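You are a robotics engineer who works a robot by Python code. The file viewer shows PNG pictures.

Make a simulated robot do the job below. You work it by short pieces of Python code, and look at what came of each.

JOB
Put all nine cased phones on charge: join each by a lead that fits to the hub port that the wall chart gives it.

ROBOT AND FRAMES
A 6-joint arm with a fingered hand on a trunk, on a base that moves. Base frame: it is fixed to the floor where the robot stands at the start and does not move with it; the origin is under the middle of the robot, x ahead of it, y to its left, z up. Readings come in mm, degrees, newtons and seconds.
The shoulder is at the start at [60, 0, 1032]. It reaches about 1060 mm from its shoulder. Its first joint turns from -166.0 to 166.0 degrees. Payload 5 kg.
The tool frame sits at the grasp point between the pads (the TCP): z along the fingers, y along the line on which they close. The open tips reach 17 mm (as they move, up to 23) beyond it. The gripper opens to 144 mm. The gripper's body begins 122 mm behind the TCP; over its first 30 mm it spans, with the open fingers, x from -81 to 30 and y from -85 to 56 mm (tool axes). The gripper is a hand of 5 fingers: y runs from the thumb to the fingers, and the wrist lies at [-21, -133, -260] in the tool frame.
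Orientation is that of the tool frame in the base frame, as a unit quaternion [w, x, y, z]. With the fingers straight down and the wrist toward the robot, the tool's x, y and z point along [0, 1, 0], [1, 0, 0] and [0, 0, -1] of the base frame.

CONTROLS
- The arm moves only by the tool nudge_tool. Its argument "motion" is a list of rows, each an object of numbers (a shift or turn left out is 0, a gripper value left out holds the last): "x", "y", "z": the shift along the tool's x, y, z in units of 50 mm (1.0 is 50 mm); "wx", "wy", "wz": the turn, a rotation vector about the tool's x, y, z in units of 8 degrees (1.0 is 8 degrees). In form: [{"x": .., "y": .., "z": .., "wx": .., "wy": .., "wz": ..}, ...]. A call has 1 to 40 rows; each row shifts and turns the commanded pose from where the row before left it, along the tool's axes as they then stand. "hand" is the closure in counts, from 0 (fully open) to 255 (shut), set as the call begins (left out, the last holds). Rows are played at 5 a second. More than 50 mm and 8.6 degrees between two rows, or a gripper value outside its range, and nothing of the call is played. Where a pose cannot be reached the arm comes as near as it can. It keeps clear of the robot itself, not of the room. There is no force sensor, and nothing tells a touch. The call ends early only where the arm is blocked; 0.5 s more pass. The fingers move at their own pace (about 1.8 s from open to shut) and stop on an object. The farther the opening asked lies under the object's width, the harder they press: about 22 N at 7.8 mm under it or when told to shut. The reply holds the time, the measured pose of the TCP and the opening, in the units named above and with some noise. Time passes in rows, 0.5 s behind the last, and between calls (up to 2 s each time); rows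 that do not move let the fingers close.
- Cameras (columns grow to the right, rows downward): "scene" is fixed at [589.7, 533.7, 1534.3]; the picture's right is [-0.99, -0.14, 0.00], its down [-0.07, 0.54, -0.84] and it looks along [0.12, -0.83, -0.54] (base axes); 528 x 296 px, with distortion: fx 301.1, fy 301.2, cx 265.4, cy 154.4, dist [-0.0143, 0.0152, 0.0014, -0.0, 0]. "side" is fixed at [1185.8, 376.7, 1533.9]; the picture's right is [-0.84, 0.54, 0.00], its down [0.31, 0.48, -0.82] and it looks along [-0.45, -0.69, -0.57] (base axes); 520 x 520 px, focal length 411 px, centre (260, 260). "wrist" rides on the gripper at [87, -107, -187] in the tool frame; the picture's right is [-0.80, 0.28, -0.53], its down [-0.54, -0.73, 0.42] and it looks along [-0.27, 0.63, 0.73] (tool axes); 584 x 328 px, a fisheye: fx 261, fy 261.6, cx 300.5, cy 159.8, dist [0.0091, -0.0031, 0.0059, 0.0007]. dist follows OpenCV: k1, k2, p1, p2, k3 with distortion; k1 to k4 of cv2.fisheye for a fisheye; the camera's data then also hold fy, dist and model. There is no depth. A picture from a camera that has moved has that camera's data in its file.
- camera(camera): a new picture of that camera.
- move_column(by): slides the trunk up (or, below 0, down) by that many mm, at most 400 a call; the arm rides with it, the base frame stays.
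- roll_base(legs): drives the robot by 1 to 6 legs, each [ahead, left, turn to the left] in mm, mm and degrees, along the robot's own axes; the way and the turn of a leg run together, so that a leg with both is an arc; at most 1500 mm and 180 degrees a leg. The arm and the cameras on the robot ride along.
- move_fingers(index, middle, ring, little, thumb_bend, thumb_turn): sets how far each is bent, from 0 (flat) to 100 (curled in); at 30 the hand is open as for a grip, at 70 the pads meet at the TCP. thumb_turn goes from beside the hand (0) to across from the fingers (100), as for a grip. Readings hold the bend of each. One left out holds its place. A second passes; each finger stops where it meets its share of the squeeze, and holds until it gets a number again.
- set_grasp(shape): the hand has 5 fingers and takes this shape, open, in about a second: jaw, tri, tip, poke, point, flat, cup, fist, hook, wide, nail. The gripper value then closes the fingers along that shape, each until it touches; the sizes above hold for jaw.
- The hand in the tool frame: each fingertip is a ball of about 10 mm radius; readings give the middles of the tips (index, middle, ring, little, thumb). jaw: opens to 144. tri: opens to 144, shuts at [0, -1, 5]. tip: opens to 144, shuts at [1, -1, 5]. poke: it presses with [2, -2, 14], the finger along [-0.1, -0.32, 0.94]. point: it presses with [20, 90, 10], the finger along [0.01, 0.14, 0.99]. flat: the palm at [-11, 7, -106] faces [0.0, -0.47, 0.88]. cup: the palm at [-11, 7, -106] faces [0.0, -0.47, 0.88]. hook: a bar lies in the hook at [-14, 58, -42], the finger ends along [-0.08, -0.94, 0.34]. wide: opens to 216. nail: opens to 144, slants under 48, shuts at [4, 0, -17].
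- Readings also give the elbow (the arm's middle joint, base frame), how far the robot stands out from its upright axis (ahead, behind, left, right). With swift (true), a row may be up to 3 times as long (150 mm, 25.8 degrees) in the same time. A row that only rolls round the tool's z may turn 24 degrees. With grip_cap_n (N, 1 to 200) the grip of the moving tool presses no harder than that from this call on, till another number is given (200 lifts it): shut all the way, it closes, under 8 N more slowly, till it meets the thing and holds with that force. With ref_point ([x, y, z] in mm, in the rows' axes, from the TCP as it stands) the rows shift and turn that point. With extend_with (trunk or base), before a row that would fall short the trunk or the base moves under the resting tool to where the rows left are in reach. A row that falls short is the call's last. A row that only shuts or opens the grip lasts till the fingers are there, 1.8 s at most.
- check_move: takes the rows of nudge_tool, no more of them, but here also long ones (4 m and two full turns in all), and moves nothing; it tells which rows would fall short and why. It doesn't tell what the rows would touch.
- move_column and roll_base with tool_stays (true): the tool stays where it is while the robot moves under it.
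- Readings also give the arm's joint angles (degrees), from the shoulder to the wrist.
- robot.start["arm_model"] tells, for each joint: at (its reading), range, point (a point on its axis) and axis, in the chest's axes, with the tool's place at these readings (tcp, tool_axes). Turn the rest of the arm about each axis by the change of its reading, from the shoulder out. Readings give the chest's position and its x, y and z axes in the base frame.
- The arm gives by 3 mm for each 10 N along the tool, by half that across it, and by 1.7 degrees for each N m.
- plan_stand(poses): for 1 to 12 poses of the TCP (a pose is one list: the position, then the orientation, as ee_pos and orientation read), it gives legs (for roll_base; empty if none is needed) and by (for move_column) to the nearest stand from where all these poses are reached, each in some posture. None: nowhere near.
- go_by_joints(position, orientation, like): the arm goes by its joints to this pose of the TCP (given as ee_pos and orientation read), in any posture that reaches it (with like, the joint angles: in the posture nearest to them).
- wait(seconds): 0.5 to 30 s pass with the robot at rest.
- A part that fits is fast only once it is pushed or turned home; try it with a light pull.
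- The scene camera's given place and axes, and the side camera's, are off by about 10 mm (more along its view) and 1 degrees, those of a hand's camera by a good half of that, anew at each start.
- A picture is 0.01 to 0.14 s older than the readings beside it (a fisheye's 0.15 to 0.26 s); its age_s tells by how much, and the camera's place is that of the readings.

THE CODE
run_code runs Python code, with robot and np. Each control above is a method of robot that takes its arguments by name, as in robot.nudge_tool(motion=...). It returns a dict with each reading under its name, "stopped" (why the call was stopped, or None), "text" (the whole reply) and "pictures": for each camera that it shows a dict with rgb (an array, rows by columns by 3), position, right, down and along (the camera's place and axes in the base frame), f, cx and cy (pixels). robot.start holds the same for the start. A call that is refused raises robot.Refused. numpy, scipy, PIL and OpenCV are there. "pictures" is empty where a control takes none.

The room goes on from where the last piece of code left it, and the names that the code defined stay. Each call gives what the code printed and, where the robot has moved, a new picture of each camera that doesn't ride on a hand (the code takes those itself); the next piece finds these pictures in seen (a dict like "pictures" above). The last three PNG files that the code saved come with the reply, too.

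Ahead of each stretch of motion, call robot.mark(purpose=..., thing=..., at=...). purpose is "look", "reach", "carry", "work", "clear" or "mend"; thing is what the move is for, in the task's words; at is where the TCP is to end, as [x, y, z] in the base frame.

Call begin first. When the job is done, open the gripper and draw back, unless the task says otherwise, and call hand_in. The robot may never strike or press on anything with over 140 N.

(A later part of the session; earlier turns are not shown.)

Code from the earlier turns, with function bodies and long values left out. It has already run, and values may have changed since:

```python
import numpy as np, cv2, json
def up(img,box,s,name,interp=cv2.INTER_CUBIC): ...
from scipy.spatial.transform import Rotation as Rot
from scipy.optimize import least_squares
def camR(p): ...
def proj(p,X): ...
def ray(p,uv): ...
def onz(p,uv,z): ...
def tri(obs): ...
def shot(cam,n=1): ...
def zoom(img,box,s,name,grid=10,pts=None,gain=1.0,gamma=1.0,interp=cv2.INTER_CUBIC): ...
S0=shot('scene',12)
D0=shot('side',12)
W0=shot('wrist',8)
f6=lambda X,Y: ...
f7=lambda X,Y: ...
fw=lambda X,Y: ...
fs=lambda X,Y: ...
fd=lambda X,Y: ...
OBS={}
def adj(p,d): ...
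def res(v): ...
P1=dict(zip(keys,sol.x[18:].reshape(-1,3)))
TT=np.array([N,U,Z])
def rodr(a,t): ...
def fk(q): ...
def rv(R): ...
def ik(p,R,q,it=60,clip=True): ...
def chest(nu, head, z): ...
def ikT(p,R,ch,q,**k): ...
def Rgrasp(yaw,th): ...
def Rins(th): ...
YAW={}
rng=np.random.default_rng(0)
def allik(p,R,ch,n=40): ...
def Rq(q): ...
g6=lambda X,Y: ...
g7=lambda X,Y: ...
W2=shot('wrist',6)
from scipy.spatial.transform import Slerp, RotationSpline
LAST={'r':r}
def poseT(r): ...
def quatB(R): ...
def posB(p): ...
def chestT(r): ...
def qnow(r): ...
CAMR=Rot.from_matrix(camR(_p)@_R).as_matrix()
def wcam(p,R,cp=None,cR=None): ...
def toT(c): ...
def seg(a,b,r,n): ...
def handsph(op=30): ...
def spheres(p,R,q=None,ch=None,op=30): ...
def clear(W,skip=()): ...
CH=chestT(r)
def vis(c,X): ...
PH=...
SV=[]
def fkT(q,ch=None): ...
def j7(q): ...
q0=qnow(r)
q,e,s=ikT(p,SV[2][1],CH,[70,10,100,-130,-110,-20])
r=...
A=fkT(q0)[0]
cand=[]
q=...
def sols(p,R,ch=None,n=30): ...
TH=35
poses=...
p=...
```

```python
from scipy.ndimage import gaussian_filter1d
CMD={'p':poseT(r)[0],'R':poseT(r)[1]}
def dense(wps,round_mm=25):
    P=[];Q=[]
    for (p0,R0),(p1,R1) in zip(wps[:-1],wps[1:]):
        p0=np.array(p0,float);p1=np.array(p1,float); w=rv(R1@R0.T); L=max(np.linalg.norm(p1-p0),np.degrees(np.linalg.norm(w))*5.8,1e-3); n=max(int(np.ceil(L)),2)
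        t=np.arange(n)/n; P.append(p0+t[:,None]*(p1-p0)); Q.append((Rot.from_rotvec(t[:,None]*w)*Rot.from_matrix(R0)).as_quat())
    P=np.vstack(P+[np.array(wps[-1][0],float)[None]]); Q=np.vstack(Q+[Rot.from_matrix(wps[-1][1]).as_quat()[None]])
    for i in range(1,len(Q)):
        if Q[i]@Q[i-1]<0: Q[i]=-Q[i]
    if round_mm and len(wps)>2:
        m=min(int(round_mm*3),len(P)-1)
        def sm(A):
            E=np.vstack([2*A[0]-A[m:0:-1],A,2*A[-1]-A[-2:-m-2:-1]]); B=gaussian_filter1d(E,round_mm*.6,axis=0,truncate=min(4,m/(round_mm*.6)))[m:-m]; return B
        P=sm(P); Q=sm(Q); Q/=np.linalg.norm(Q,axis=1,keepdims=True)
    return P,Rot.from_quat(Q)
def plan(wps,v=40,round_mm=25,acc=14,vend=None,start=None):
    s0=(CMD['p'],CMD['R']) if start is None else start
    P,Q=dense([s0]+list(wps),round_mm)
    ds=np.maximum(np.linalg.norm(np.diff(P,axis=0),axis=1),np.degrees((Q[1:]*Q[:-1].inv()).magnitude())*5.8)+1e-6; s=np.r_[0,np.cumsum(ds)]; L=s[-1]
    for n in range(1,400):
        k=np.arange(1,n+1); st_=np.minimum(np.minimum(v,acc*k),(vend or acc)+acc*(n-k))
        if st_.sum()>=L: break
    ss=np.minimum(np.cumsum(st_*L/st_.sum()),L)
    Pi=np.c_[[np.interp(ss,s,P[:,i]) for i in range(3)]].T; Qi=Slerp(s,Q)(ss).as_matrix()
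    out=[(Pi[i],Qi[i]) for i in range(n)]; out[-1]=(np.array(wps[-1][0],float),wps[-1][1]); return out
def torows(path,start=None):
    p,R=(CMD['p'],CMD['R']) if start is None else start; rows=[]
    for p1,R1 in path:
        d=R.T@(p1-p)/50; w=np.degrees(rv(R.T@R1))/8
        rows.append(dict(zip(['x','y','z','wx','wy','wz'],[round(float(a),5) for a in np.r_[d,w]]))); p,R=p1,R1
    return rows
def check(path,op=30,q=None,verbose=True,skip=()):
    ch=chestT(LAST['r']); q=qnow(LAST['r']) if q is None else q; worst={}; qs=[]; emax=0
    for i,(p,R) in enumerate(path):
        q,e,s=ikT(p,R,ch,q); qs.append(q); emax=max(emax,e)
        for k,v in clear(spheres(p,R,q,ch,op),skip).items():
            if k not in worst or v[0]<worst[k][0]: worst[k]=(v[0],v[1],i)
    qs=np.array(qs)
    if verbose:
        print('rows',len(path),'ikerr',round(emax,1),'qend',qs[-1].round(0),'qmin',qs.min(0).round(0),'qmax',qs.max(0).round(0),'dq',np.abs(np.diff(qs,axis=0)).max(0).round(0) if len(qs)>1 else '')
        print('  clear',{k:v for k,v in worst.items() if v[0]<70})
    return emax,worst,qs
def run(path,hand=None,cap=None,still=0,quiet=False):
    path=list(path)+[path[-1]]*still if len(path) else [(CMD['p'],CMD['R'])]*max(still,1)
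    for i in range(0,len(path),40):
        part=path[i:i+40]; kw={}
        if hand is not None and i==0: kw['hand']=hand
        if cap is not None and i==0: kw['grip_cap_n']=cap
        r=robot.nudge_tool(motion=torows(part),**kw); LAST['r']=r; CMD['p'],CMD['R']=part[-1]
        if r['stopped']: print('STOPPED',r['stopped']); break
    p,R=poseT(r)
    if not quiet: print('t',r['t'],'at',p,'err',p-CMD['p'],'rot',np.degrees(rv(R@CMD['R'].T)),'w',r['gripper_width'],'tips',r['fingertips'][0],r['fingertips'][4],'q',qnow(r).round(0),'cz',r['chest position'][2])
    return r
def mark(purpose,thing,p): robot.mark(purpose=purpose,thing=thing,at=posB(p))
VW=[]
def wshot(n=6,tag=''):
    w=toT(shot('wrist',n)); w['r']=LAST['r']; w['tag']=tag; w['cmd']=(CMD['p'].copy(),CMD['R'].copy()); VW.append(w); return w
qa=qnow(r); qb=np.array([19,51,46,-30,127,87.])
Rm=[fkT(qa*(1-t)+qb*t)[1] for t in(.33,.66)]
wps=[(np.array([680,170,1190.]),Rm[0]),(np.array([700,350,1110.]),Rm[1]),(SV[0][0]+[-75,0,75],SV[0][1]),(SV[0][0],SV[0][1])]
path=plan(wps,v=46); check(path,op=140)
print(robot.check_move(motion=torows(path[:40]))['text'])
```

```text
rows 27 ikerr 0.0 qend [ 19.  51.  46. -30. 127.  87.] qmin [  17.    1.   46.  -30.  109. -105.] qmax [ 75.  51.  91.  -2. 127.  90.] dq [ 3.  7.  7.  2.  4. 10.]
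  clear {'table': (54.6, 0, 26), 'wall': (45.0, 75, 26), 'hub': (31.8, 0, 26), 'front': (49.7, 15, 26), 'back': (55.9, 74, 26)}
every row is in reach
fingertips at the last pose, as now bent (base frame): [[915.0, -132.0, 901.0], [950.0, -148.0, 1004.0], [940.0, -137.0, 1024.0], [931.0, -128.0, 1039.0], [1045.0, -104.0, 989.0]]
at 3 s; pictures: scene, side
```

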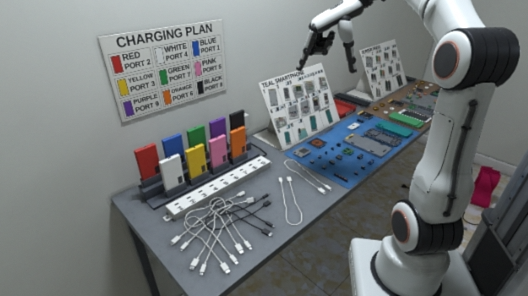

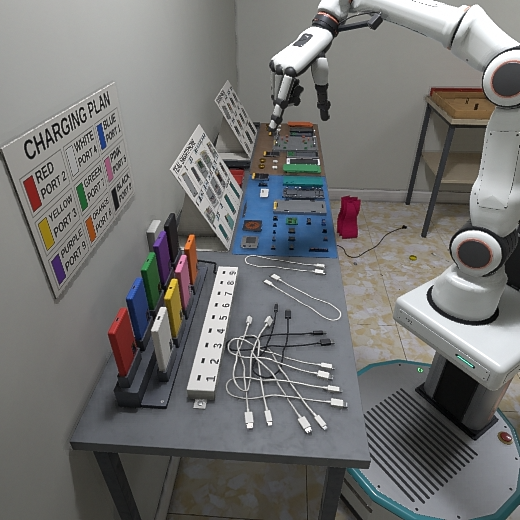

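```python
path=plan(wps[:3],v=46); mark('look','phone sockets (which lead fits which phone)',wps[2][0])
r=run(path,hand=198); print(r['text'])
w=wshot(6,'pre0')
zoom(w['avg'],(0,0,584,328),2,'a.png',grid=20,pts=proj(w,[PH[k] for k in PH]))
D=shot('side',4); zoom(D['avg'],(100,150,330,400),4,'b.png',grid=20)
print({k:w[k] for k in('position','right','down','along')}, wcam(*poseT(r))['position'])
```

```text
t 8.8 at [ 773.92  495.79 1021.  ] err [-0.24  1.01  1.67] rot [-0.01 -0.05 -0.05] w 31.6 tips [3.1, 27.6, -15.4] [3.4, -27.4, -18.4] q [ 16.  33.  64. -28. 125.  91.] cz 1032.6
t: 8.8
ee_pos: [916.0, -75.5, 1021.0]
orientation: [-0.361, 0.77, -0.527, -0.016]
gripper_width: 31.6
shape: nail
bend: [71.0, 93.0, 95.0, 96.0, 48.0, 100.0]
fingertips: [[3.1, 27.6, -15.4], [-12.0, -6.0, -66.5], [-34.8, -10.0, -79.4], [-52.0, -12.3, -88.3], [3.4, -27.4, -18.4]]
joint angles: [16.4, 33.3, 0.0, 63.8, -28.1, 125.4, 90.6]
elbow: [527.3, -67.0, 1308.4]
joints allow a turn about the tool's z of: [100.0, -100.0]
trunk travel left (down, up): [-441.0, 149.0]
robot x, y, heading: [250.0, -2.5, -0.2]
stands out: [749.0, 319.0, 319.0, 319.0]
chest position: [250.2, 1.2, 1032.6]
chest axes: [[1.0, -0.0029, -0.0013], [0.0029, 1.0, 0.0001], [0.0013, -0.0001, 1.0]]
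{'position': array([ 916.5 ,  407.24, 1181.4 ]), 'right': array([-0.79, -0.25,  0.56]), 'down': array([-0.09,  0.95,  0.29]), 'along': array([-0.61,  0.18, -0.77])} [ 916.86  407.74 1181.63]
at 9 s; pictures: scene, side, a.png, b.png
```

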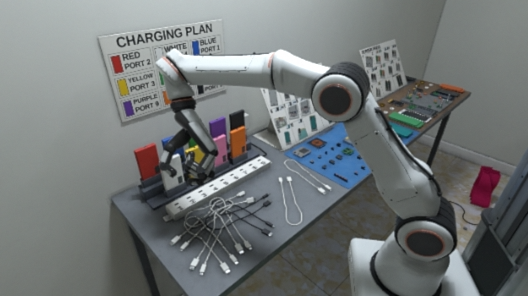

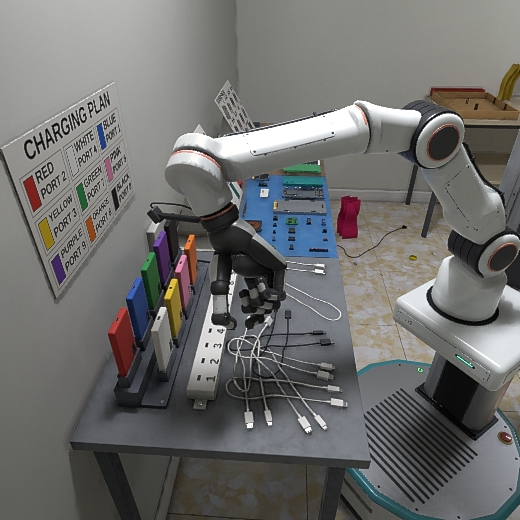

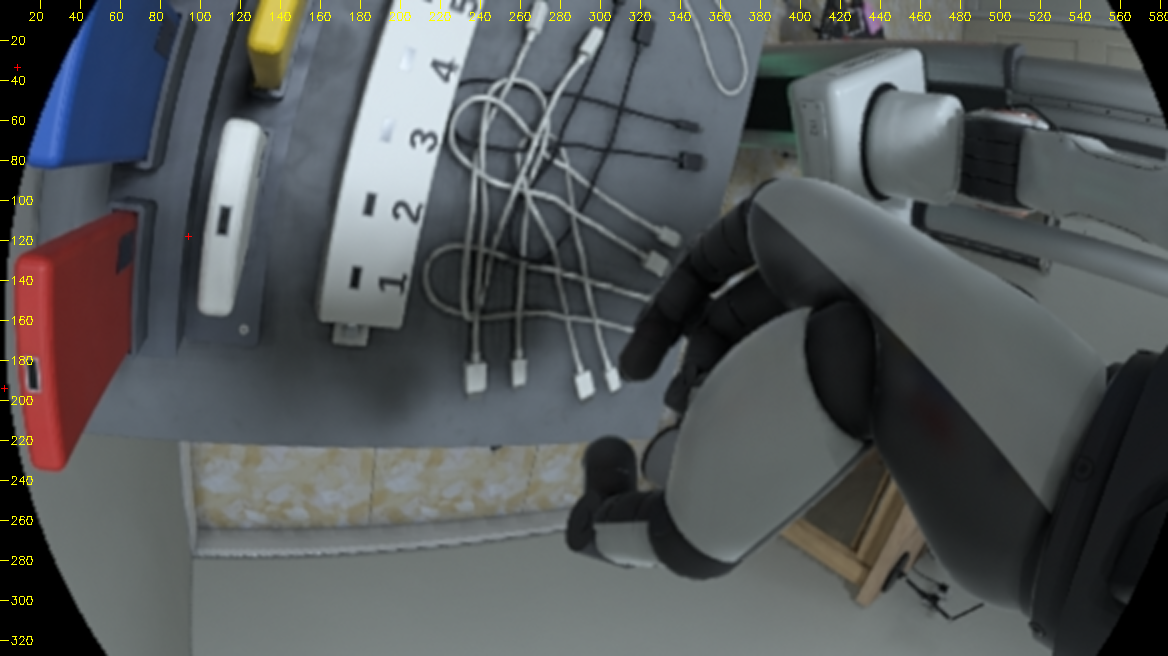

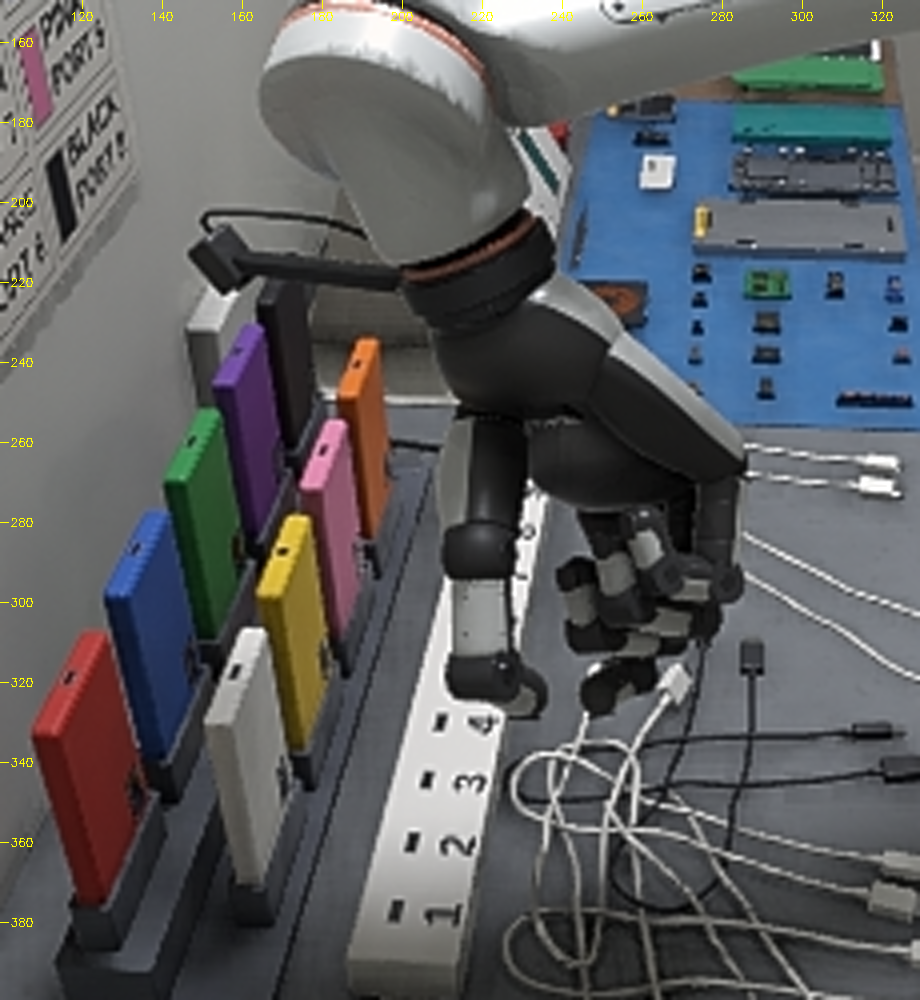

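```python
w=VW[0]
zoom(w['avg'],(0,60,140,240),6,'a.png')
zoom(w['avg'],(150,0,360,205),5,'b.png')
zoom(W2['avg'],(100,25,330,275),5,'c.png')
```

```text
at 9 s; pictures: a.png, b.png, c.png
```

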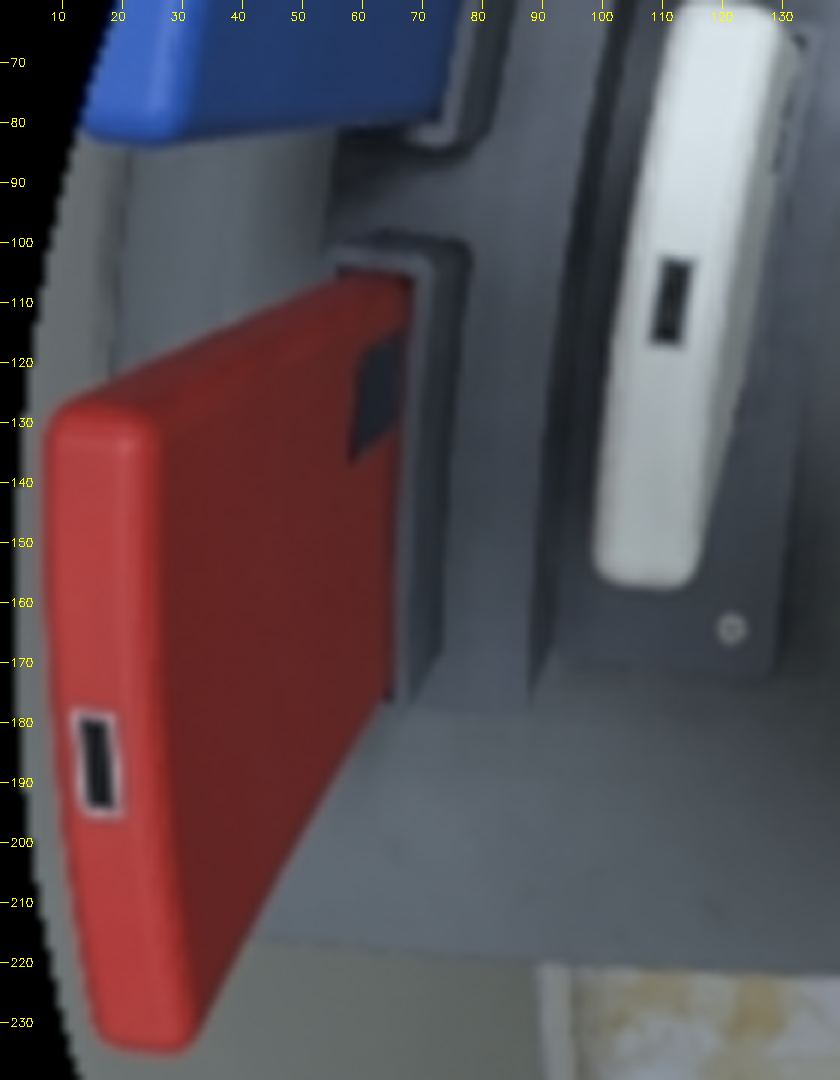

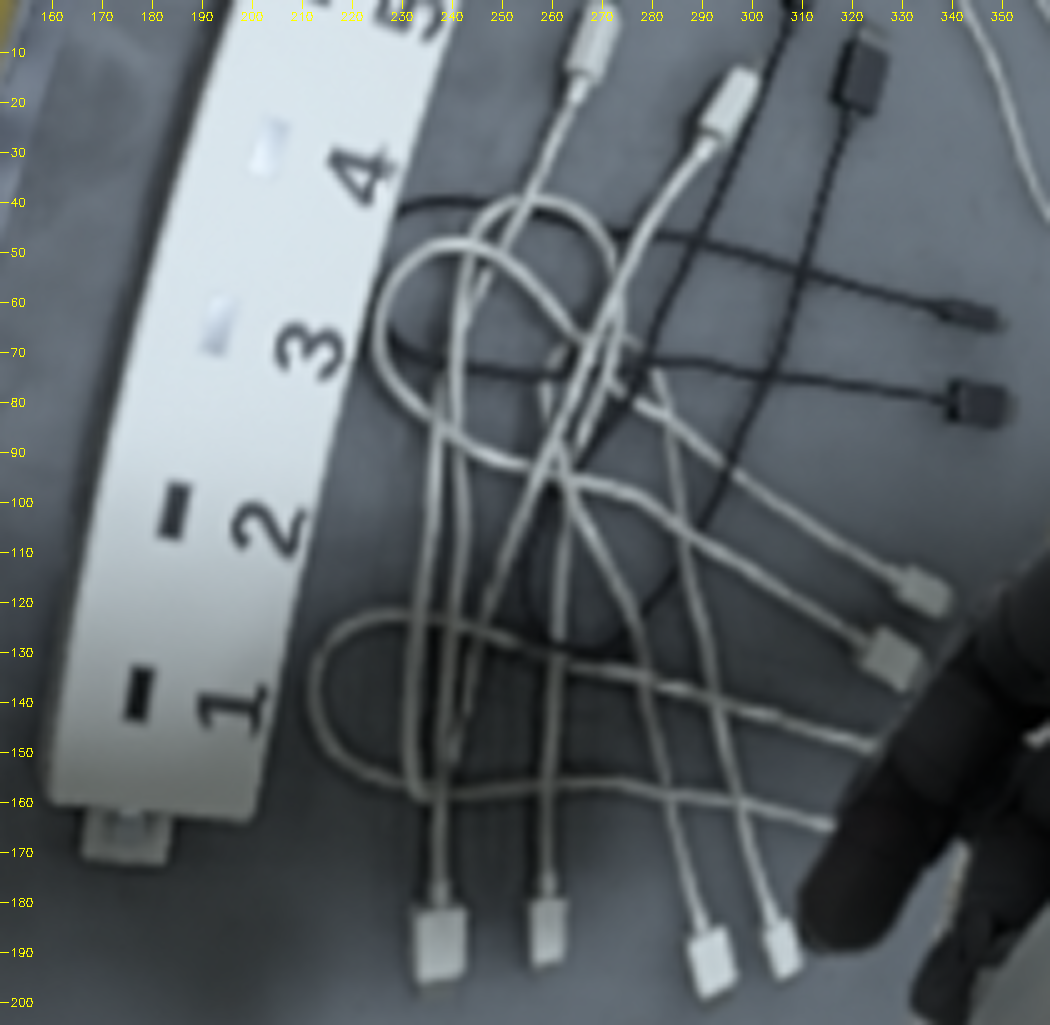

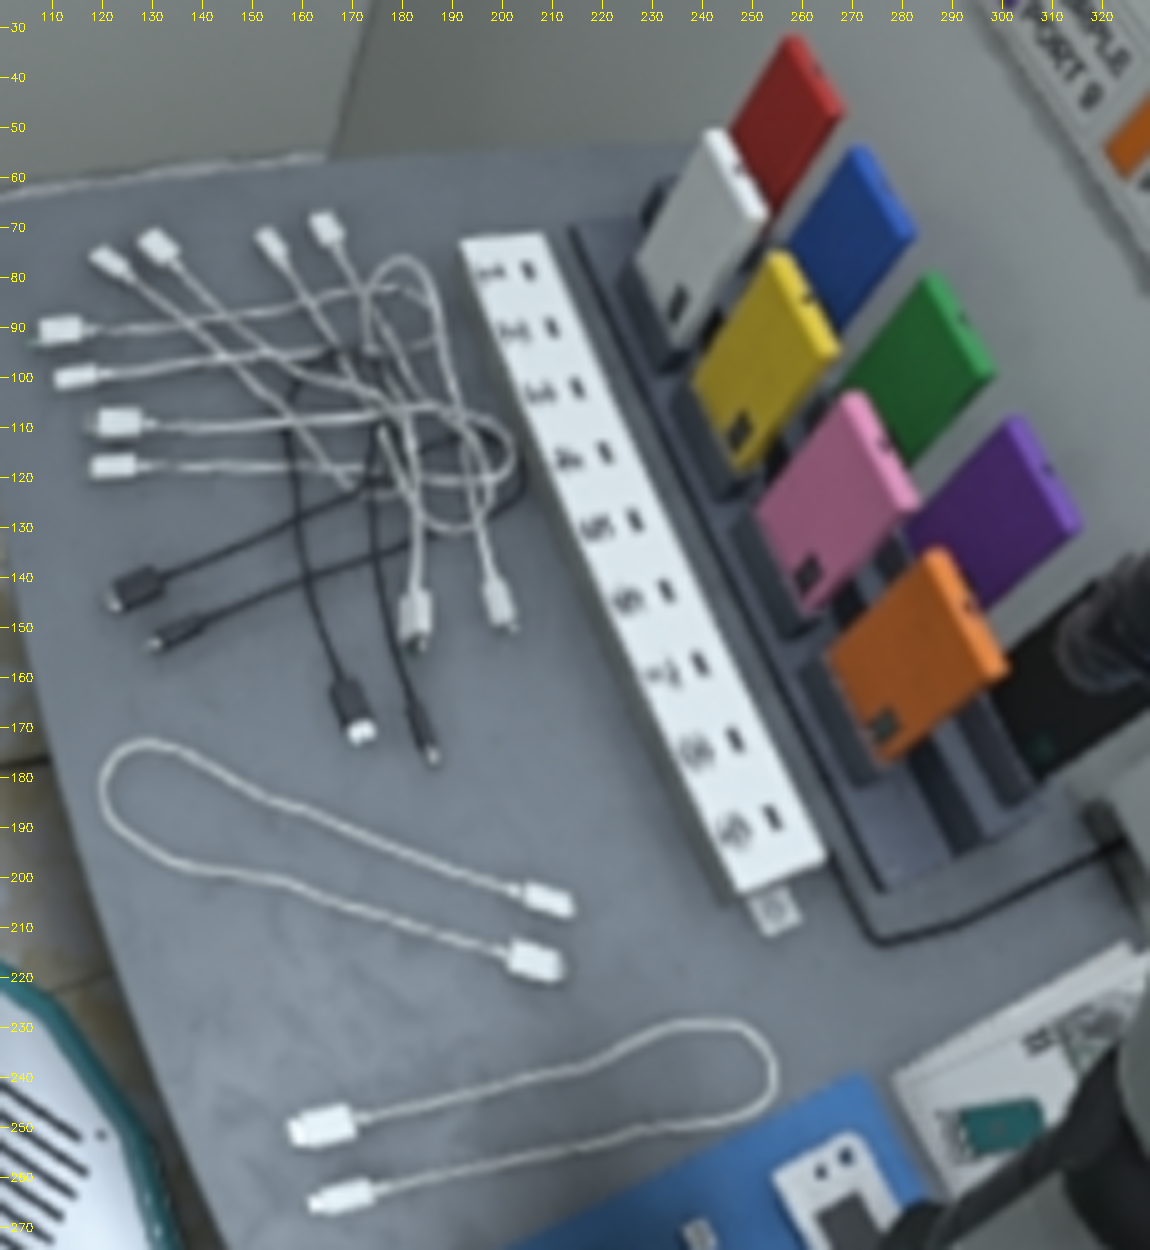

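```python
def zf(x0,y0,s): return lambda X,Y:(x0+(X+.5)/s-.5,y0+(Y+.5)/s-.5)
VIEWS={'S':toT(S0),'D':toT(D0),'W':toT(W0),'W2':toT(W2),'v0':VW[0]}
a=zf(0,60,6); b=zf(150,0,5); c=zf(100,25,5)
for k,uv in {'red':a(97,763),'white':a(673,302),'h1':b(139,694),'h2':b(174,512),'h3':b(218,326),'h4':b(269,149),'A9':b(439,942),'C9':b(547,930),'A8':b(711,961),'C8':b(782,947),'A6':b(890,657),'C6':b(920,590),'A5':b(978,403),'C5':b(968,313),'A4':b(860,75),'A3':b(729,106)}.items(): OBS[k]['v0']=uv
for k,uv in {'h1':(528,270),'h2':(552,328),'h3':(577,388),'h4':(605,453),'h5':(635,520),'h6':(667,591),'h7':(700,664),'h8':(736,740),'h9':(773,818),'red':(818,70),'white':(739,168),'blue':(888,187),'yellow':(808,299),'green':(964,319),'pink':(885,446),'purple':(1047,469),'orange':(969,604),'A9':(326,227),'C9':(270,244),'A8':(157,246),'C8':(109,262),'A7':(60,329),'C7':(75,376),'A6':(118,422),'C6':(113,465),'A5':(141,584),'C5':(181,631),'A4':(349,702),'C4':(418,721),'A3':(415,612),'C3':(497,602),'A2':(535,962),'C2':(548,900),'A1':(329,1124),'C1':(347,1195)}.items(): OBS[k]['W2']=c(*uv)
def mount(c,m):
    # m: shift (camera axes, mm) and turn (camera axes, deg) of the true camera against the given one
    M=camR(c); q=dict(c); q['position']=c['position']+M.T@m[:3]; M2=Rot.from_rotvec(np.radians(m[3:6])).as_matrix().T@M
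    q['right'],q['down'],q['along']=M2; return q
CAL={}
def BA(verbose=True,vs=.12,va=.03):
    keys=[k for k in OBS if len(OBS[k])>=2]; vn=[v for v in VIEWS if any(v in OBS[k] for k in keys)]; wn=[v for v in vn if v not in'SD']
    X0=np.array([tri([(VIEWS[c],uv) for c,uv in OBS[k].items()])[0] for k in keys]); nv=18+6*len(wn)
    idx={v:[i for i,k in enumerate(keys) if v in OBS[k]] for v in vn}; uvs={v:np.array([OBS[keys[i]][v] for i in idx[v]]) for v in vn}
    sig={v:np.array([(1.0 if keys[i][0] in'AC' else .25) for i in idx[v]])[:,None] for v in vn}
    pri=np.r_[[10,10,14,1,1,1]*2,[5,5,7,.6,.6,.6],np.concatenate([[1.5,1.5,1.5,.15,.15,.15] if v=='W' else [vs]*3+[va]*3 for v in wn])]
    def cams(v):
        C={'S':mount(VIEWS['S'],v[:6]),'D':mount(VIEWS['D'],v[6:12])}
        for j,n in enumerate(wn): C[n]=mount(VIEWS[n],v[12:18]+v[18+6*j:24+6*j])
        return C
    G=[[keys.index(k) for k in g if k in keys] for g in(['h%d'%i for i in range(1,10)],['red','blue','green','purple','black'],['white','yellow','pink','orange'])]
    def res(v):
        C=cams(v); X=v[nv:].reshape(-1,3); r=[((proj(C[n],X[idx[n]])-uvs[n])/sig[n]).ravel() for n in vn]+[v[:nv]/pri]
        for g in G: r.append((X[g,2]-X[g,2].mean())/.1)
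        H=X[G[0],:2]; r.append((H[2:]+H[:-2]-2*H[1:-1]).ravel()/.05)
        return np.concatenate(r)
    sol=least_squares(res,np.r_[np.zeros(nv),X0.ravel()],loss='soft_l1'); v=sol.x; C=cams(v); X=v[nv:].reshape(-1,3)
    sd=np.sqrt(np.diag(np.linalg.inv(sol.jac.T@sol.jac)))
    CAL.update(S=v[:6],D=v[6:12],W=v[12:18],C=C,X=dict(zip(keys,X)),sd=dict(zip(keys,sd[nv:].reshape(-1,3))),dv={n:v[18+6*j:24+6*j] for j,n in enumerate(wn)})
    if verbose:
        print(v[:18].reshape(3,6),'sd W',sd[12:18])
        for n in vn:
            e=proj(C[n],X[idx[n]])-uvs[n]; print(n,'rms',np.sqrt((e**2).mean()).round(2),CAL['dv'].get(n,''),[(keys[i],ee.round(1).tolist()) for i,ee in zip(idx[n],e) if np.abs(ee).max()>(1.5 if keys[i][0] in'AC' else .5)])
BA()
for k,x in CAL['X'].items(): print(k,x,CAL['sd'][k])
```

```text
[[-1.85  0.29  8.31 -0.2  -0.27 -0.5 ]
 [ 5.09 -5.09 -2.52 -0.26  0.86  0.48]
 [-7.79  3.69 -8.93 -0.02  0.37 -0.16]] sd W [4.98 1.77 5.56 0.24 0.16 0.25]
S rms 0.19  [('white', [-0.2, 0.5])]
D rms 0.18  []
W rms 0.29 [ 0.37 -0.27 -0.23  0.06  0.02 -0.06] []
W2 rms 0.22 [-0.  0.  0.  0. -0. -0.] []
v0 rms 0.26 [-0.  0. -0. -0.  0.  0.] []
h1 [866.56 477.21 866.33] [0.99 2.88 6.89]
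h2 [866.35 432.04 866.32] [0.85 2.84 6.89]
h3 [866.13 386.87 866.32] [0.78 2.81 6.89]
h4 [865.9 341.7 866.3] [0.78 2.79 6.89]
h5 [865.68 296.52 866.32] [0.85 2.77 6.89]
h6 [865.44 251.34 866.32] [0.97 2.76 6.89]
h7 [865.21 206.16 866.32] [1.14 2.75 6.89]
h8 [864.97 160.97 866.31] [1.33 2.75 6.89]
h9 [864.73 115.79 866.32] [1.54 2.76 6.89]
red [1001.31  484.27 1025.92] [1.52 3.32 6.87]
white [942.63 437.47 990.13] [1.24 3.07 6.88]
blue [1001.31  389.75 1025.92] [1.3  3.24 6.87]
yellow [942.12 343.35 990.12] [1.14 3.04 6.88]
green [ 999.6   295.77 1025.93] [1.29 3.19 6.87]
pink [941.31 248.56 990.13] [1.2  2.99 6.88]
purple [ 999.41  202.23 1025.92] [1.47 3.14 6.87]
orange [940.99 156.24 990.15] [1.48 2.98 6.88]
A1 [599.95  63.57 844.62] [2.22 3.15 7.25]
C1 [594.66  32.25 843.79] [2.34 3.17 7.29]
A2 [722.56  96.8  845.17] [2.29 3.18 7.33]
C2 [742.93 122.12 842.99] [2.27 3.14 7.3 ]
A3 [733.96 280.66 847.73] [1.46 3.09 7.1 ]
C3 [780.78 279.22 846.61] [1.93 3.36 7.31]
A4 [686.62 247.08 841.67] [1.55 3.   7.04]
C4 [716.68 226.17 842.14] [1.93 3.39 7.36]
A5 [600.05 336.71 842.04] [1.5  3.05 7.  ]
C5 [615.51 307.23 841.9 ] [1.42 2.99 6.99]
A6 [610.79 432.97 844.04] [1.47 3.   6.98]
C6 [602.78 407.45 842.31] [1.52 3.02 6.99]
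A7 [588.45 500.98 844.02] [1.76 3.21 7.12]
C7 [592.25 467.79 844.03] [1.74 3.2  7.1 ]
A8 [654.1  549.79 843.94] [1.67 3.04 6.99]
C8 [623.71 544.1  843.43] [1.65 3.06 6.98]
A9 [759.41 546.13 844.63] [1.59 3.04 7.04]
C9 [722.47 540.31 843.9 ] [1.57 3.04 7.03]
at 9 s; pictures: none, as the robot has not moved
```

```python
ZT=838.
BOX={'table':([539,-1400,790],[1081,617,ZT]),'wall':([1081,-2000,0],[1300,2000,2500]),'hub':([822,82,ZT],[882,506,867]),'front':([933,117,ZT],[950,476,991]),'back':([992,69,ZT],[1009,524,1027]),'rack':([911,57,ZT],[1026,537,892]),'sign':([856,-330,ZT],[1085,-13,1096]),'sock':([1041,-30,ZT],[1085,80,996])}
off=np.array([-8,-3,6.])
for i in range(3):
    p,R=SV[i][0]+off,SV[i][1]
    path=plan([(p,R)],v=35); e,wst,_=check(path,op=32)
    assert e<.5 and min(v[0] for v in wst.values())>28
    mark('look','phone sockets (which lead fits which phone)',p); r=run(path,still=1)
    w=wshot(8,'sv%d'%i); VIEWS['v%d'%(i+1)]=w
    zoom(w['avg'],(0,0,584,328),2,'abc'[i]+'.png',grid=20,pts=proj(mount(w,CAL['W']),[CAL['X'][k] for k in CAL['X'] if k[0] not in 'AC']))
```

```text
rows 5 ikerr 0.0 qend [ 19.  48.  49. -29. 126.  88.] qmin [ 17.  35.  49. -29. 125.  88.] qmax [ 19.  48.  62. -28. 126.  90.] dq [1. 4. 4. 0. 1. 1.]
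  clear {'wall': (49.0, 75, 4), 'hub': (54.6, 0, 4), 'front': (48.4, 14, 4), 'back': (54.2, 74, 4)}
t 10.4 at [842.48 491.01 951.7 ] err [ 1.32 -0.77  1.37] rot [-0.12 -0.06 -0.05] w 31.6 tips [3.1, 27.6, -15.4] [3.4, -27.4, -18.4] q [ 19.  48.  49. -30. 126.  88.] cz 1032.6
rows 7 ikerr 0.0 qend [ 27.  42.  60. -50. 130.  63.] qmin [ 19.  42.  50. -50. 127.  63.] qmax [ 27.  48.  60. -31. 130.  86.] dq [2. 1. 2. 4. 1. 5.]
  clear {'wall': (47.0, 75, 2), 'hub': (50.6, 0, 6), 'front': (48.3, 14, 0), 'back': (49.7, 74, 6)}
t 12.3 at [820.89 311.48 945.6 ] err [ 1.54 -0.76  4.15] rot [ 0.14 -0.07 -0.  ] w 31.6 tips [3.1, 27.6, -15.4] [3.4, -27.4, -18.4] q [ 27.  42.  60. -50. 130.  63.] cz 1032.6
rows 6 ikerr 0.0 qend [ 39.  40.  63. -45. 121.  72.] qmin [ 28.  40.  60. -50. 121.  64.] qmax [ 39.  42.  63. -45. 129.  72.] dq [3. 1. 1. 1. 2. 2.]
  clear {'wall': (46.0, 75, 4), 'hub': (43.4, 0, 5), 'front': (39.7, 14, 5), 'back': (50.5, 74, 0), 'rack': (60.8, 10, 5)}
t 14.5 at [848.23 191.45 937.8 ] err [0.7  0.75 1.58] rot [-0.01  0.02  0.03] w 31.6 tips [3.1, 27.6, -15.4] [3.4, -27.4, -18.4] q [ 38.  40.  63. -45. 121.  72.] cz 1030.9
at 15 s; pictures: scene, side, a.png, b.png, c.png
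```

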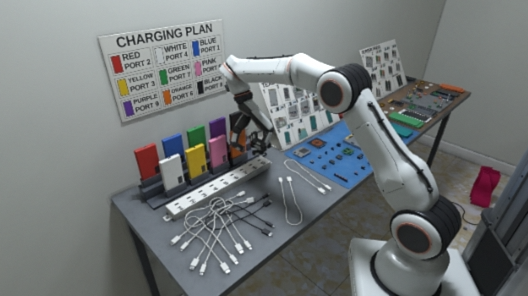

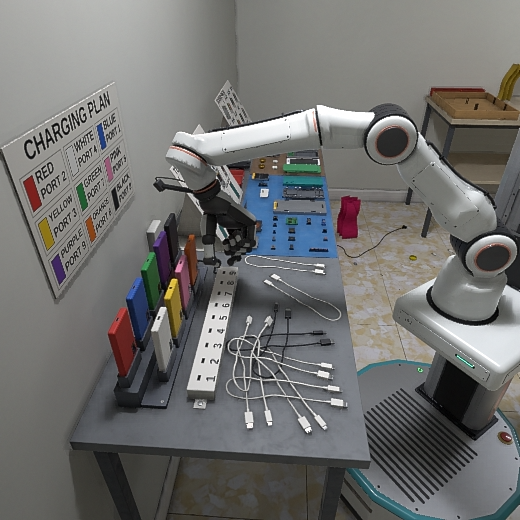

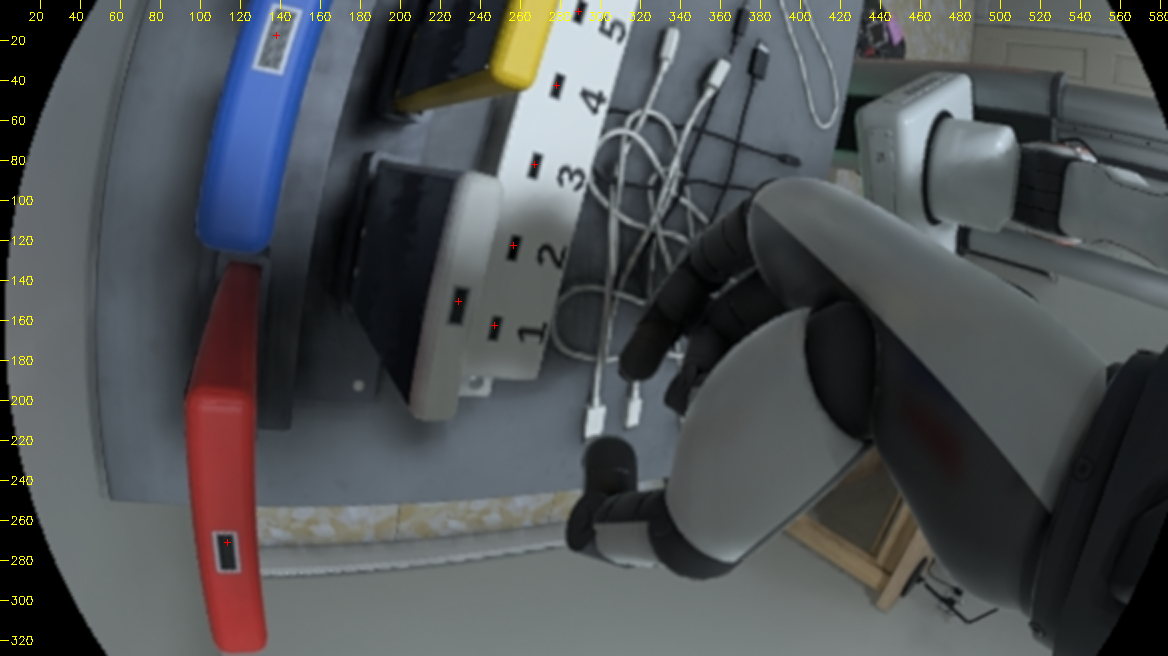

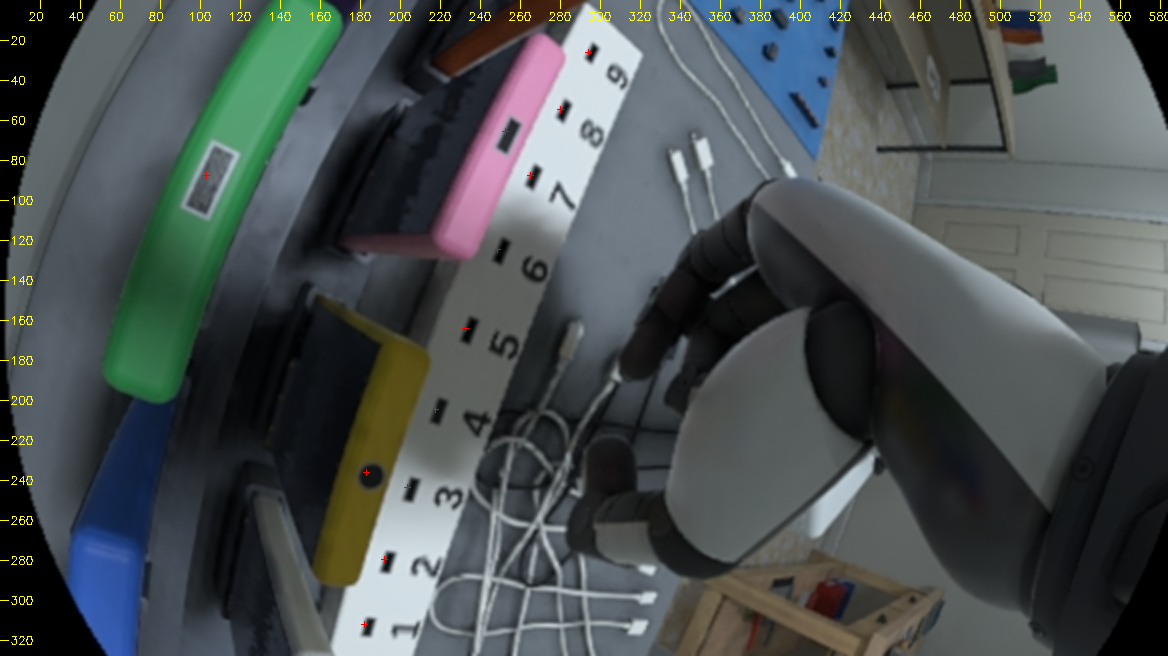

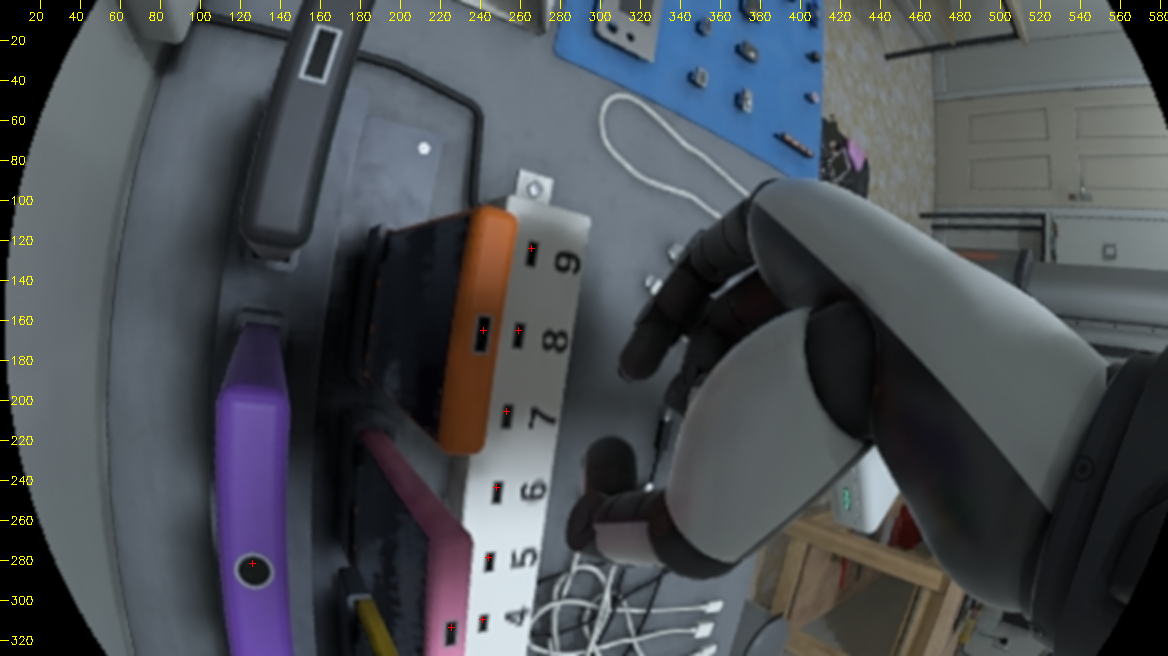

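```python
from scipy.special import erf
from scipy.ndimage import gaussian_filter
CAL['X']['black']=np.array([998.8,108.,1025.9])
def lin(img): return (np.asarray(img,float)/255)**1.0
def fitport(c,X,kind,show=False):
    hw={'hub':(6.3,2.6),'rect':(4.7,1.8),'round':(2.6,2.6)}[kind]; mg=(4,4.5) if kind=='hub' else (3.5,3.2)
    X=np.array(X,float); img=c['avg']
    def patch(X):
        cs=proj(c,[X+[a*(hw[1]+mg[1]),b*(hw[0]+mg[0]),0] for a in(-1,1) for b in(-1,1)])
        x0,y0=np.floor(cs.min(0)).astype(int)-3; x1,y1=np.ceil(cs.max(0)).astype(int)+4
        return x0,y0,x1,y1
    for rep in range(2):
        x0,y0,x1,y1=patch(X)
        if x0<-6 or y0<-6 or x1>img.shape[1]+6 or y1>img.shape[0]+6: return None
        x0=max(x0,0);y0=max(y0,0);x1=min(x1,img.shape[1]);y1=min(y1,img.shape[0])
        ss=4; gx,gy=np.meshgrid((np.arange(x0*ss,x1*ss)+.5)/ss-.5,(np.arange(y0*ss,y1*ss)+.5)/ss-.5)
        W=(onz(c,np.c_[gx.ravel(),gy.ravel()],X[2])-X).reshape(gx.shape+(3,)); dn,du=W[...,0],W[...,1]
        ps=np.sqrt(np.abs(np.gradient(dn,axis=1)*np.gradient(du,axis=0)-np.gradient(dn,axis=0)*np.gradient(du,axis=1))).mean()
        dsm=lambda A:A.reshape(y1-y0,ss,x1-x0,ss).mean((1,3))
        n_,u_=dsm(dn),dsm(du); m=(np.abs(n_)<hw[1]+mg[1])&(np.abs(u_)<hw[0]+mg[0]); I=img[y0:y1,x0:x1][m]
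        def model(v):
            a,b=dn-v[0],du-v[1]
            sd=np.hypot(a,b)-v[2] if kind=='round' else np.maximum(np.abs(b)-v[2],np.abs(a)-v[3])
            cols=[np.ones(m.sum()),n_[m]/5,u_[m]/5]
            for o in((0,) if kind=='hub' else (0,v[5])): cols.append(dsm(gaussian_filter(np.clip(.5-(sd-o)/ps,0,1),abs(v[4])*ss))[m])
            A=np.array(cols).T; co=np.linalg.lstsq(A,I,rcond=None)[0]; return A@co,co
        best=None
        for s0 in ([(0,0),(1.2,0),(-1.2,0),(0,1.5),(0,-1.5)] if rep==0 else [(0,0)]):
            v0=np.array([*s0,hw[0],hw[1],.8,.8])
            so=least_squares(lambda v:np.r_[(model(v)[0]-I).ravel(),(v[2:]-v0[2:])*np.array([8,8,30,60])],v0,diff_step=None,max_nfev=25,x_scale=.5)
            if best is None or so.cost<best.cost: best=so
        v=best.x; X=X+[v[0],v[1],0]
    co=model(v)[1]
    return dict(X=X,uv=proj(c,X)[0],size=2*v[2:4],blur=v[4],rim=v[5],rms=np.sqrt(np.mean(best.fun**2)),con=co[3:].sum(0).mean())
KIND={k:'rect' for k in PH}; KIND.update(yellow='round',purple='round'); KIND.update({'h%d'%i:'hub' for i in range(1,10)})
seenin={'v0':['red','white','h1','h2'],'v1':['red','white','blue','h1','h2','h3','h4'],'v2':['green','pink','yellow']+['h%d'%i for i in range(1,10)],'v3':['black','purple','orange','pink','h4','h5','h6','h7','h8','h9'],'W2':['h%d'%i for i in range(1,10)],'W':['h%d'%i for i in range(1,10)],'D':['h%d'%i for i in range(1,10)],'S':['h%d'%i for i in range(1,10)]}
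OBS.setdefault('black',{})
for vn,ks in seenin.items():
    c=CAL['C'].get(vn) or mount(VIEWS[vn],CAL['W'])
    for k in ks:
        f=fitport(c,CAL['X'][k],KIND[k])
        if f is None: print(vn,k,'none'); continue
        print(vn,k,f['X']-CAL['X'][k],f['size'],round(f['blur'],2),round(f['rim'],2),round(f['rms'],1),round(f['con'])); OBS[k][vn]=tuple(f['uv'])
BA()
for k,x in CAL['X'].items():
    if k[0] not in'AC': print(k,x,CAL['sd'][k])
```

```text
v0 red [-0.04  0.13  0.  ] [9.15 3.11] 0.64 1.16 6.7 -67
v0 white [ 0.17 -0.01  0.  ] [9.01 3.06] 0.54 0.81 5.2 -144
v0 h1 [-0.02 -0.16  0.  ] [13.59  5.57] 0.82 0.8 2.6 -127
v0 h2 [-0.03 -0.19  0.  ] [13.55  5.72] 0.8 0.8 2.4 -149
v1 red [0.46 2.84 0.  ] [9.61 3.48] 0.73 1.01 4.0 -47
v1 white [-0.31  1.18  0.  ] [9.49 3.41] 0.67 0.86 2.3 -75
v1 blue none
v1 h1 [-0.84  1.75  0.  ] [13.79  5.81] 0.86 0.8 1.4 -79
v1 h2 [-0.84  1.15  0.  ] [13.47  5.52] 0.94 0.8 2.6 -97
v1 h3 [-0.88  0.67  0.  ] [13.75  5.57] 0.85 0.8 3.7 -178
v1 h4 [-0.93  0.25  0.  ] [13.7   5.68] 0.86 0.8 3.0 -185
v2 green [-0.77  0.45  0.  ] [9.75 3.75] 0.93 0.79 9.4 -5
v2 pink [-1.3   0.44  0.  ] [9.63 3.53] 0.85 1.05 5.7 -135
v2 yellow [-2.1   0.66  0.  ] [6.4 5.2] 0.91 1.19 15.0 -57
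v2 h1 [-2.83  1.79  0.  ] [13.51  5.68] 0.81 0.8 3.5 -190
v2 h2 [-2.81  1.4   0.  ] [13.56  5.54] 0.88 0.8 3.6 -202
v2 h3 [-2.79  1.07  0.  ] [13.73  5.63] 0.85 0.8 4.0 -151
v2 h4 [-2.79  0.55  0.  ] [13.75  5.84] 0.85 0.8 1.4 -80
v2 h5 [-2.76  0.17  0.  ] [13.59  5.5 ] 0.91 0.8 1.7 -92
v2 h6 [-2.65 -0.24  0.  ] [13.6  5.6] 0.94 0.8 2.8 -95
v2 h7 [-2.66 -0.58  0.  ] [13.58  5.48] 0.87 0.8 4.4 -193
v2 h8 [-2.59 -0.81  0.  ] [13.5   5.47] 0.87 0.8 3.8 -204
v2 h9 [-2.58 -1.2   0.  ] [13.32  5.45] 0.83 0.8 4.1 -205
v3 black [-0.2   2.05  0.  ] [9.37 3.45] 0.78 0.91 9.5 -31
v3 purple [-0.21  1.77  0.  ] [6.23 5.2 ] 0.64 0.91 6.4 -68
v3 orange [0.04 1.   0.  ] [9.2  3.13] 0.78 1.07 3.6 -53
v3 pink [0.19 2.77 0.  ] [9.13 3.17] 0.67 0.94 4.9 -124
v3 h4 [-0.92  3.47  0.  ] [13.42  5.59] 0.8 0.8 4.4 -194
v3 h5 [-0.95  3.29  0.  ] [13.28  5.47] 0.81 0.8 4.6 -204
v3 h6 [-0.94  3.11  0.  ] [13.59  5.49] 0.84 0.8 3.6 -175
v3 h7 [-0.97  3.08  0.  ] [13.6   5.98] 0.93 0.8 3.3 -92
v3 h8 [-0.94  2.82  0.  ] [13.58  5.57] 0.92 0.8 1.7 -90
v3 h9 [-0.99  2.69  0.  ] [13.46  5.41] 0.94 0.8 1.9 -100
W2 h1 [-0.17 -0.43  0.  ] [13.58  4.49] 0.81 0.8 1.9 -230
W2 h2 [-0.13 -0.19  0.  ] [13.47  3.77] 0.79 0.8 1.8 -240
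W2 h3 [-0.15  0.49  0.  ] [13.34  4.02] 0.79 0.8 1.9 -233
W2 h4 [-0.15  0.48  0.  ] [13.58  4.83] 0.73 0.8 2.0 -184
W2 h5 [-0.15  0.    0.  ] [13.39  4.53] 0.82 0.8 2.5 -224
W2 h6 [-0.28  0.43  0.  ] [13.02  4.7 ] 0.79 0.8 2.5 -207
W2 h7 [-0.28  0.45  0.  ] [13.37  4.53] 0.81 0.8 2.3 -209
W2 h8 [-0.45  0.55  0.  ] [13.08  4.68] 0.8 0.8 2.2 -210
W2 h9 [-0.33  0.35  0.  ] [13.44  5.76] 0.69 0.8 3.0 -161
W h1 [-0.7   0.66  0.  ] [13.01  5.17] 0.7 0.8 0.8 -164
W h2 [-0.67 -0.23  0.  ] [11.53  6.15] 0.65 0.8 1.6 -132
W h3 [-0.44  0.3   0.  ] [12.63  4.65] 0.85 0.8 2.0 -221
W h4 [-0.27  1.61  0.  ] [13.81  5.22] 0.71 0.8 2.5 -182
W h5 [0.02 0.46 0.  ] [13.69  6.88] 0.72 0.8 2.2 -144
W h6 [-0.59  0.65  0.  ] [13.05  5.85] 0.61 0.8 1.9 -145
W h7 [-0.22  1.38  0.  ] [14.6   5.73] 0.68 0.8 2.5 -146
W h8 [-0.35  1.09  0.  ] [12.74  5.49] 0.71 0.8 3.3 -169
W h9 [0.05 1.42 0.  ] [14.68  7.54] 0.63 0.8 2.6 -117
D h1 [ 0.12 -0.51  0.  ] [13.51  5.81] 0.14 0.8 6.6 -181
D h2 [ 0.07 -0.61  0.  ] [13.57  5.75] 0.14 0.8 7.7 -186
D h3 [ 0.01 -0.39  0.  ] [13.01  5.72] 0.16 0.8 7.3 -187
D h4 [-0.01 -0.17  0.  ] [13.91  5.91] 0.17 0.8 8.1 -187
D h5 [-0.09 -0.74  0.  ] [12.63  5.66] 0.2 0.8 6.8 -212
D h6 [-0.16 -0.02  0.  ] [13.04  5.75] 0.21 0.8 9.1 -201
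D h7 [-0.13  0.12  0.  ] [12.98  5.98] 0.16 0.8 7.7 -187
D h8 [-0.28  0.37  0.  ] [12.73  5.8 ] 0.12 0.8 8.8 -195
D h9 [-0.28  0.31  0.  ] [12.51  6.2 ] 0.14 0.8 6.9 -199
S h1 [0.56 0.04 0.  ] [13.2   5.17] 0.58 0.8 1.8 -193
S h2 [0.5  0.13 0.  ] [13.42  5.5 ] 0.5 0.8 2.2 -171
S h3 [ 0.48 -0.24  0.  ] [14.67  5.08] 0.5 0.8 2.9 -194
S h4 [ 0.35 -0.12  0.  ] [14.73  4.87] 0.48 0.8 3.0 -184
S h5 [ 0.61 -0.67  0.  ] [13.69  5.29] 0.37 0.8 4.7 -152
S h6 [ 0.53 -0.44  0.  ] [13.14  6.42] 0.37 0.8 3.7 -135
S h7 [ 0.82 -0.5   0.  ] [14.16  7.09] 0.45 0.8 3.2 -137
S h8 [ 0.73 -0.74  0.  ] [13.09  5.5 ] 0.55 0.8 2.0 -185
S h9 [ 1.16 -0.63  0.  ] [13.02  4.84] 0.55 0.8 1.6 -191
[[  0.26  -1.43  12.5    0.04  -0.3   -0.28]
 [  8.83 -11.17   1.65  -0.2    0.68   0.7 ]
 [ -1.87   1.34 -11.96  -0.07   0.21  -0.16]] sd W [1.82 0.71 1.4  0.08 0.12 0.05]
S rms 0.2  [('white', [-0.2, 0.6])]
D rms 0.16  []
W rms 0.27 [ 0.59 -0.3  -0.29  0.09  0.1  -0.01] []
W2 rms 0.25 [-0.01  0.01  0.03 -0.    0.   -0.  ] [('orange', [-0.2, 0.6])]
v0 rms 0.32 [-0.02  0.54 -0.23 -0.03 -0.01 -0.01] [('h4', [0.1, -0.5]), ('red', [-0.9, 0.4])]
v1 rms 0.12 [ 0.14 -0.19  0.17  0.02  0.04  0.01] []
v2 rms 0.11 [-0.15  0.06  0.01 -0.03 -0.1   0.01] []
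v3 rms 0.13 [ 0.03 -0.1  -0.03  0.12  0.01  0.  ] []
h1 [865.61 473.43 875.28] [0.58 0.98 2.12]
h2 [865.36 428.59 875.27] [0.57 0.92 2.12]
h3 [865.12 383.76 875.27] [0.56 0.88 2.12]
h4 [864.88 338.94 875.26] [0.55 0.83 2.12]
h5 [864.65 294.12 875.28] [0.55 0.8  2.12]
h6 [864.42 249.33 875.27] [0.55 0.77 2.12]
h7 [864.19 204.55 875.28] [0.55 0.75 2.12]
h8 [863.96 159.79 875.26] [0.56 0.74 2.12]
h9 [863.74 115.02 875.27] [0.58 0.74 2.12]
red [ 998.99  480.12 1033.63] [0.96 1.19 2.05]
white [940.85 433.71 997.53] [0.82 1.05 2.04]
blue [ 999.11  386.2  1033.63] [1.02 1.13 2.05]
yellow [940.14 340.09 997.54] [0.8  0.9  2.04]
green [ 997.75  292.88 1033.64] [0.89 0.92 2.05]
pink [940.   246.53 997.52] [0.79 0.84 2.04]
purple [ 996.81  199.49 1033.63] [0.97 0.83 2.05]
orange [939.57 153.73 997.56] [0.83 0.77 2.05]
at 15 s; pictures: none, as the robot has not moved
```

```python
w=toT(shot('wrist',8)); w0=VIEWS['v3']
print(w['position']-w0['position'],np.degrees(rv(camR(w).T@camR(w0))),w['age_s'],w0['age_s'])
c=CAL['C']['v3']; c2=dict(c); c2['avg']=w['avg']
for k in ['orange','h9','h5','purple']: print(k,fitport(c2,CAL['X'][k],KIND[k])['uv']-OBS[k]['v3'])
r=LAST['r']; p,R=poseT(r)
for v in VW:
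    pp,RR=poseT(v['r']); print(RR.T@(v['position']-pp),np.degrees(rv(camR(v)@RR@CAMR.T)))
ct=mount(wcam(np.zeros(3),np.eye(3)),CAL['W']); print(ct['position'])
tipsT=np.array(r['fingertips'])[[0,4]]
def circ(c,X,rad,n=24):
    d=X-c['position']; d/=np.linalg.norm(d); a=np.cross(d,[0,0,1.]); a/=np.linalg.norm(a); b=np.cross(d,a); t=np.linspace(0,2*np.pi,n,endpoint=False)
    return proj(c,X+rad*(np.cos(t)[:,None]*a+np.sin(t)[:,None]*b))
zoom(VIEWS['v1']['avg'],(270,150,370,290),7,'a.png',pts=np.vstack([circ(ct,t,10) for t in tipsT]),gamma=.55)
zoom(VIEWS['v3']['avg'],(270,150,370,290),7,'b.png',gamma=.5)
D=toT(shot('side',6)); Dc=mount(D,CAL['D'])
zoom(D['avg'],(190,200,280,290),11,'c.png',pts=np.vstack([circ(Dc,R@t+p,10) for t in tipsT]),gamma=.7)
```

```text
[0. 0. 0.] [ 0. -0. -0.] 0.191 0.191
orange [ 0. -0.]
h9 [-0. -0.]
h5 [ 0. -0.]
purple [ 0.01 -0.02]
[  86.97 -106.36 -187.14] [-0.3  -0.03 -0.01]
[  85.63 -108.01 -187.54] [-0.1  -0.11  0.12]
[  85.75 -106.58 -184.96] [-0.26 -0.14  0.06]
[  85.81 -106.93 -186.24] [-0.16 -0.05  0.1 ]
[  90.98 -115.98 -194.21]
at 15 s; pictures: a.png, b.png, c.png
```

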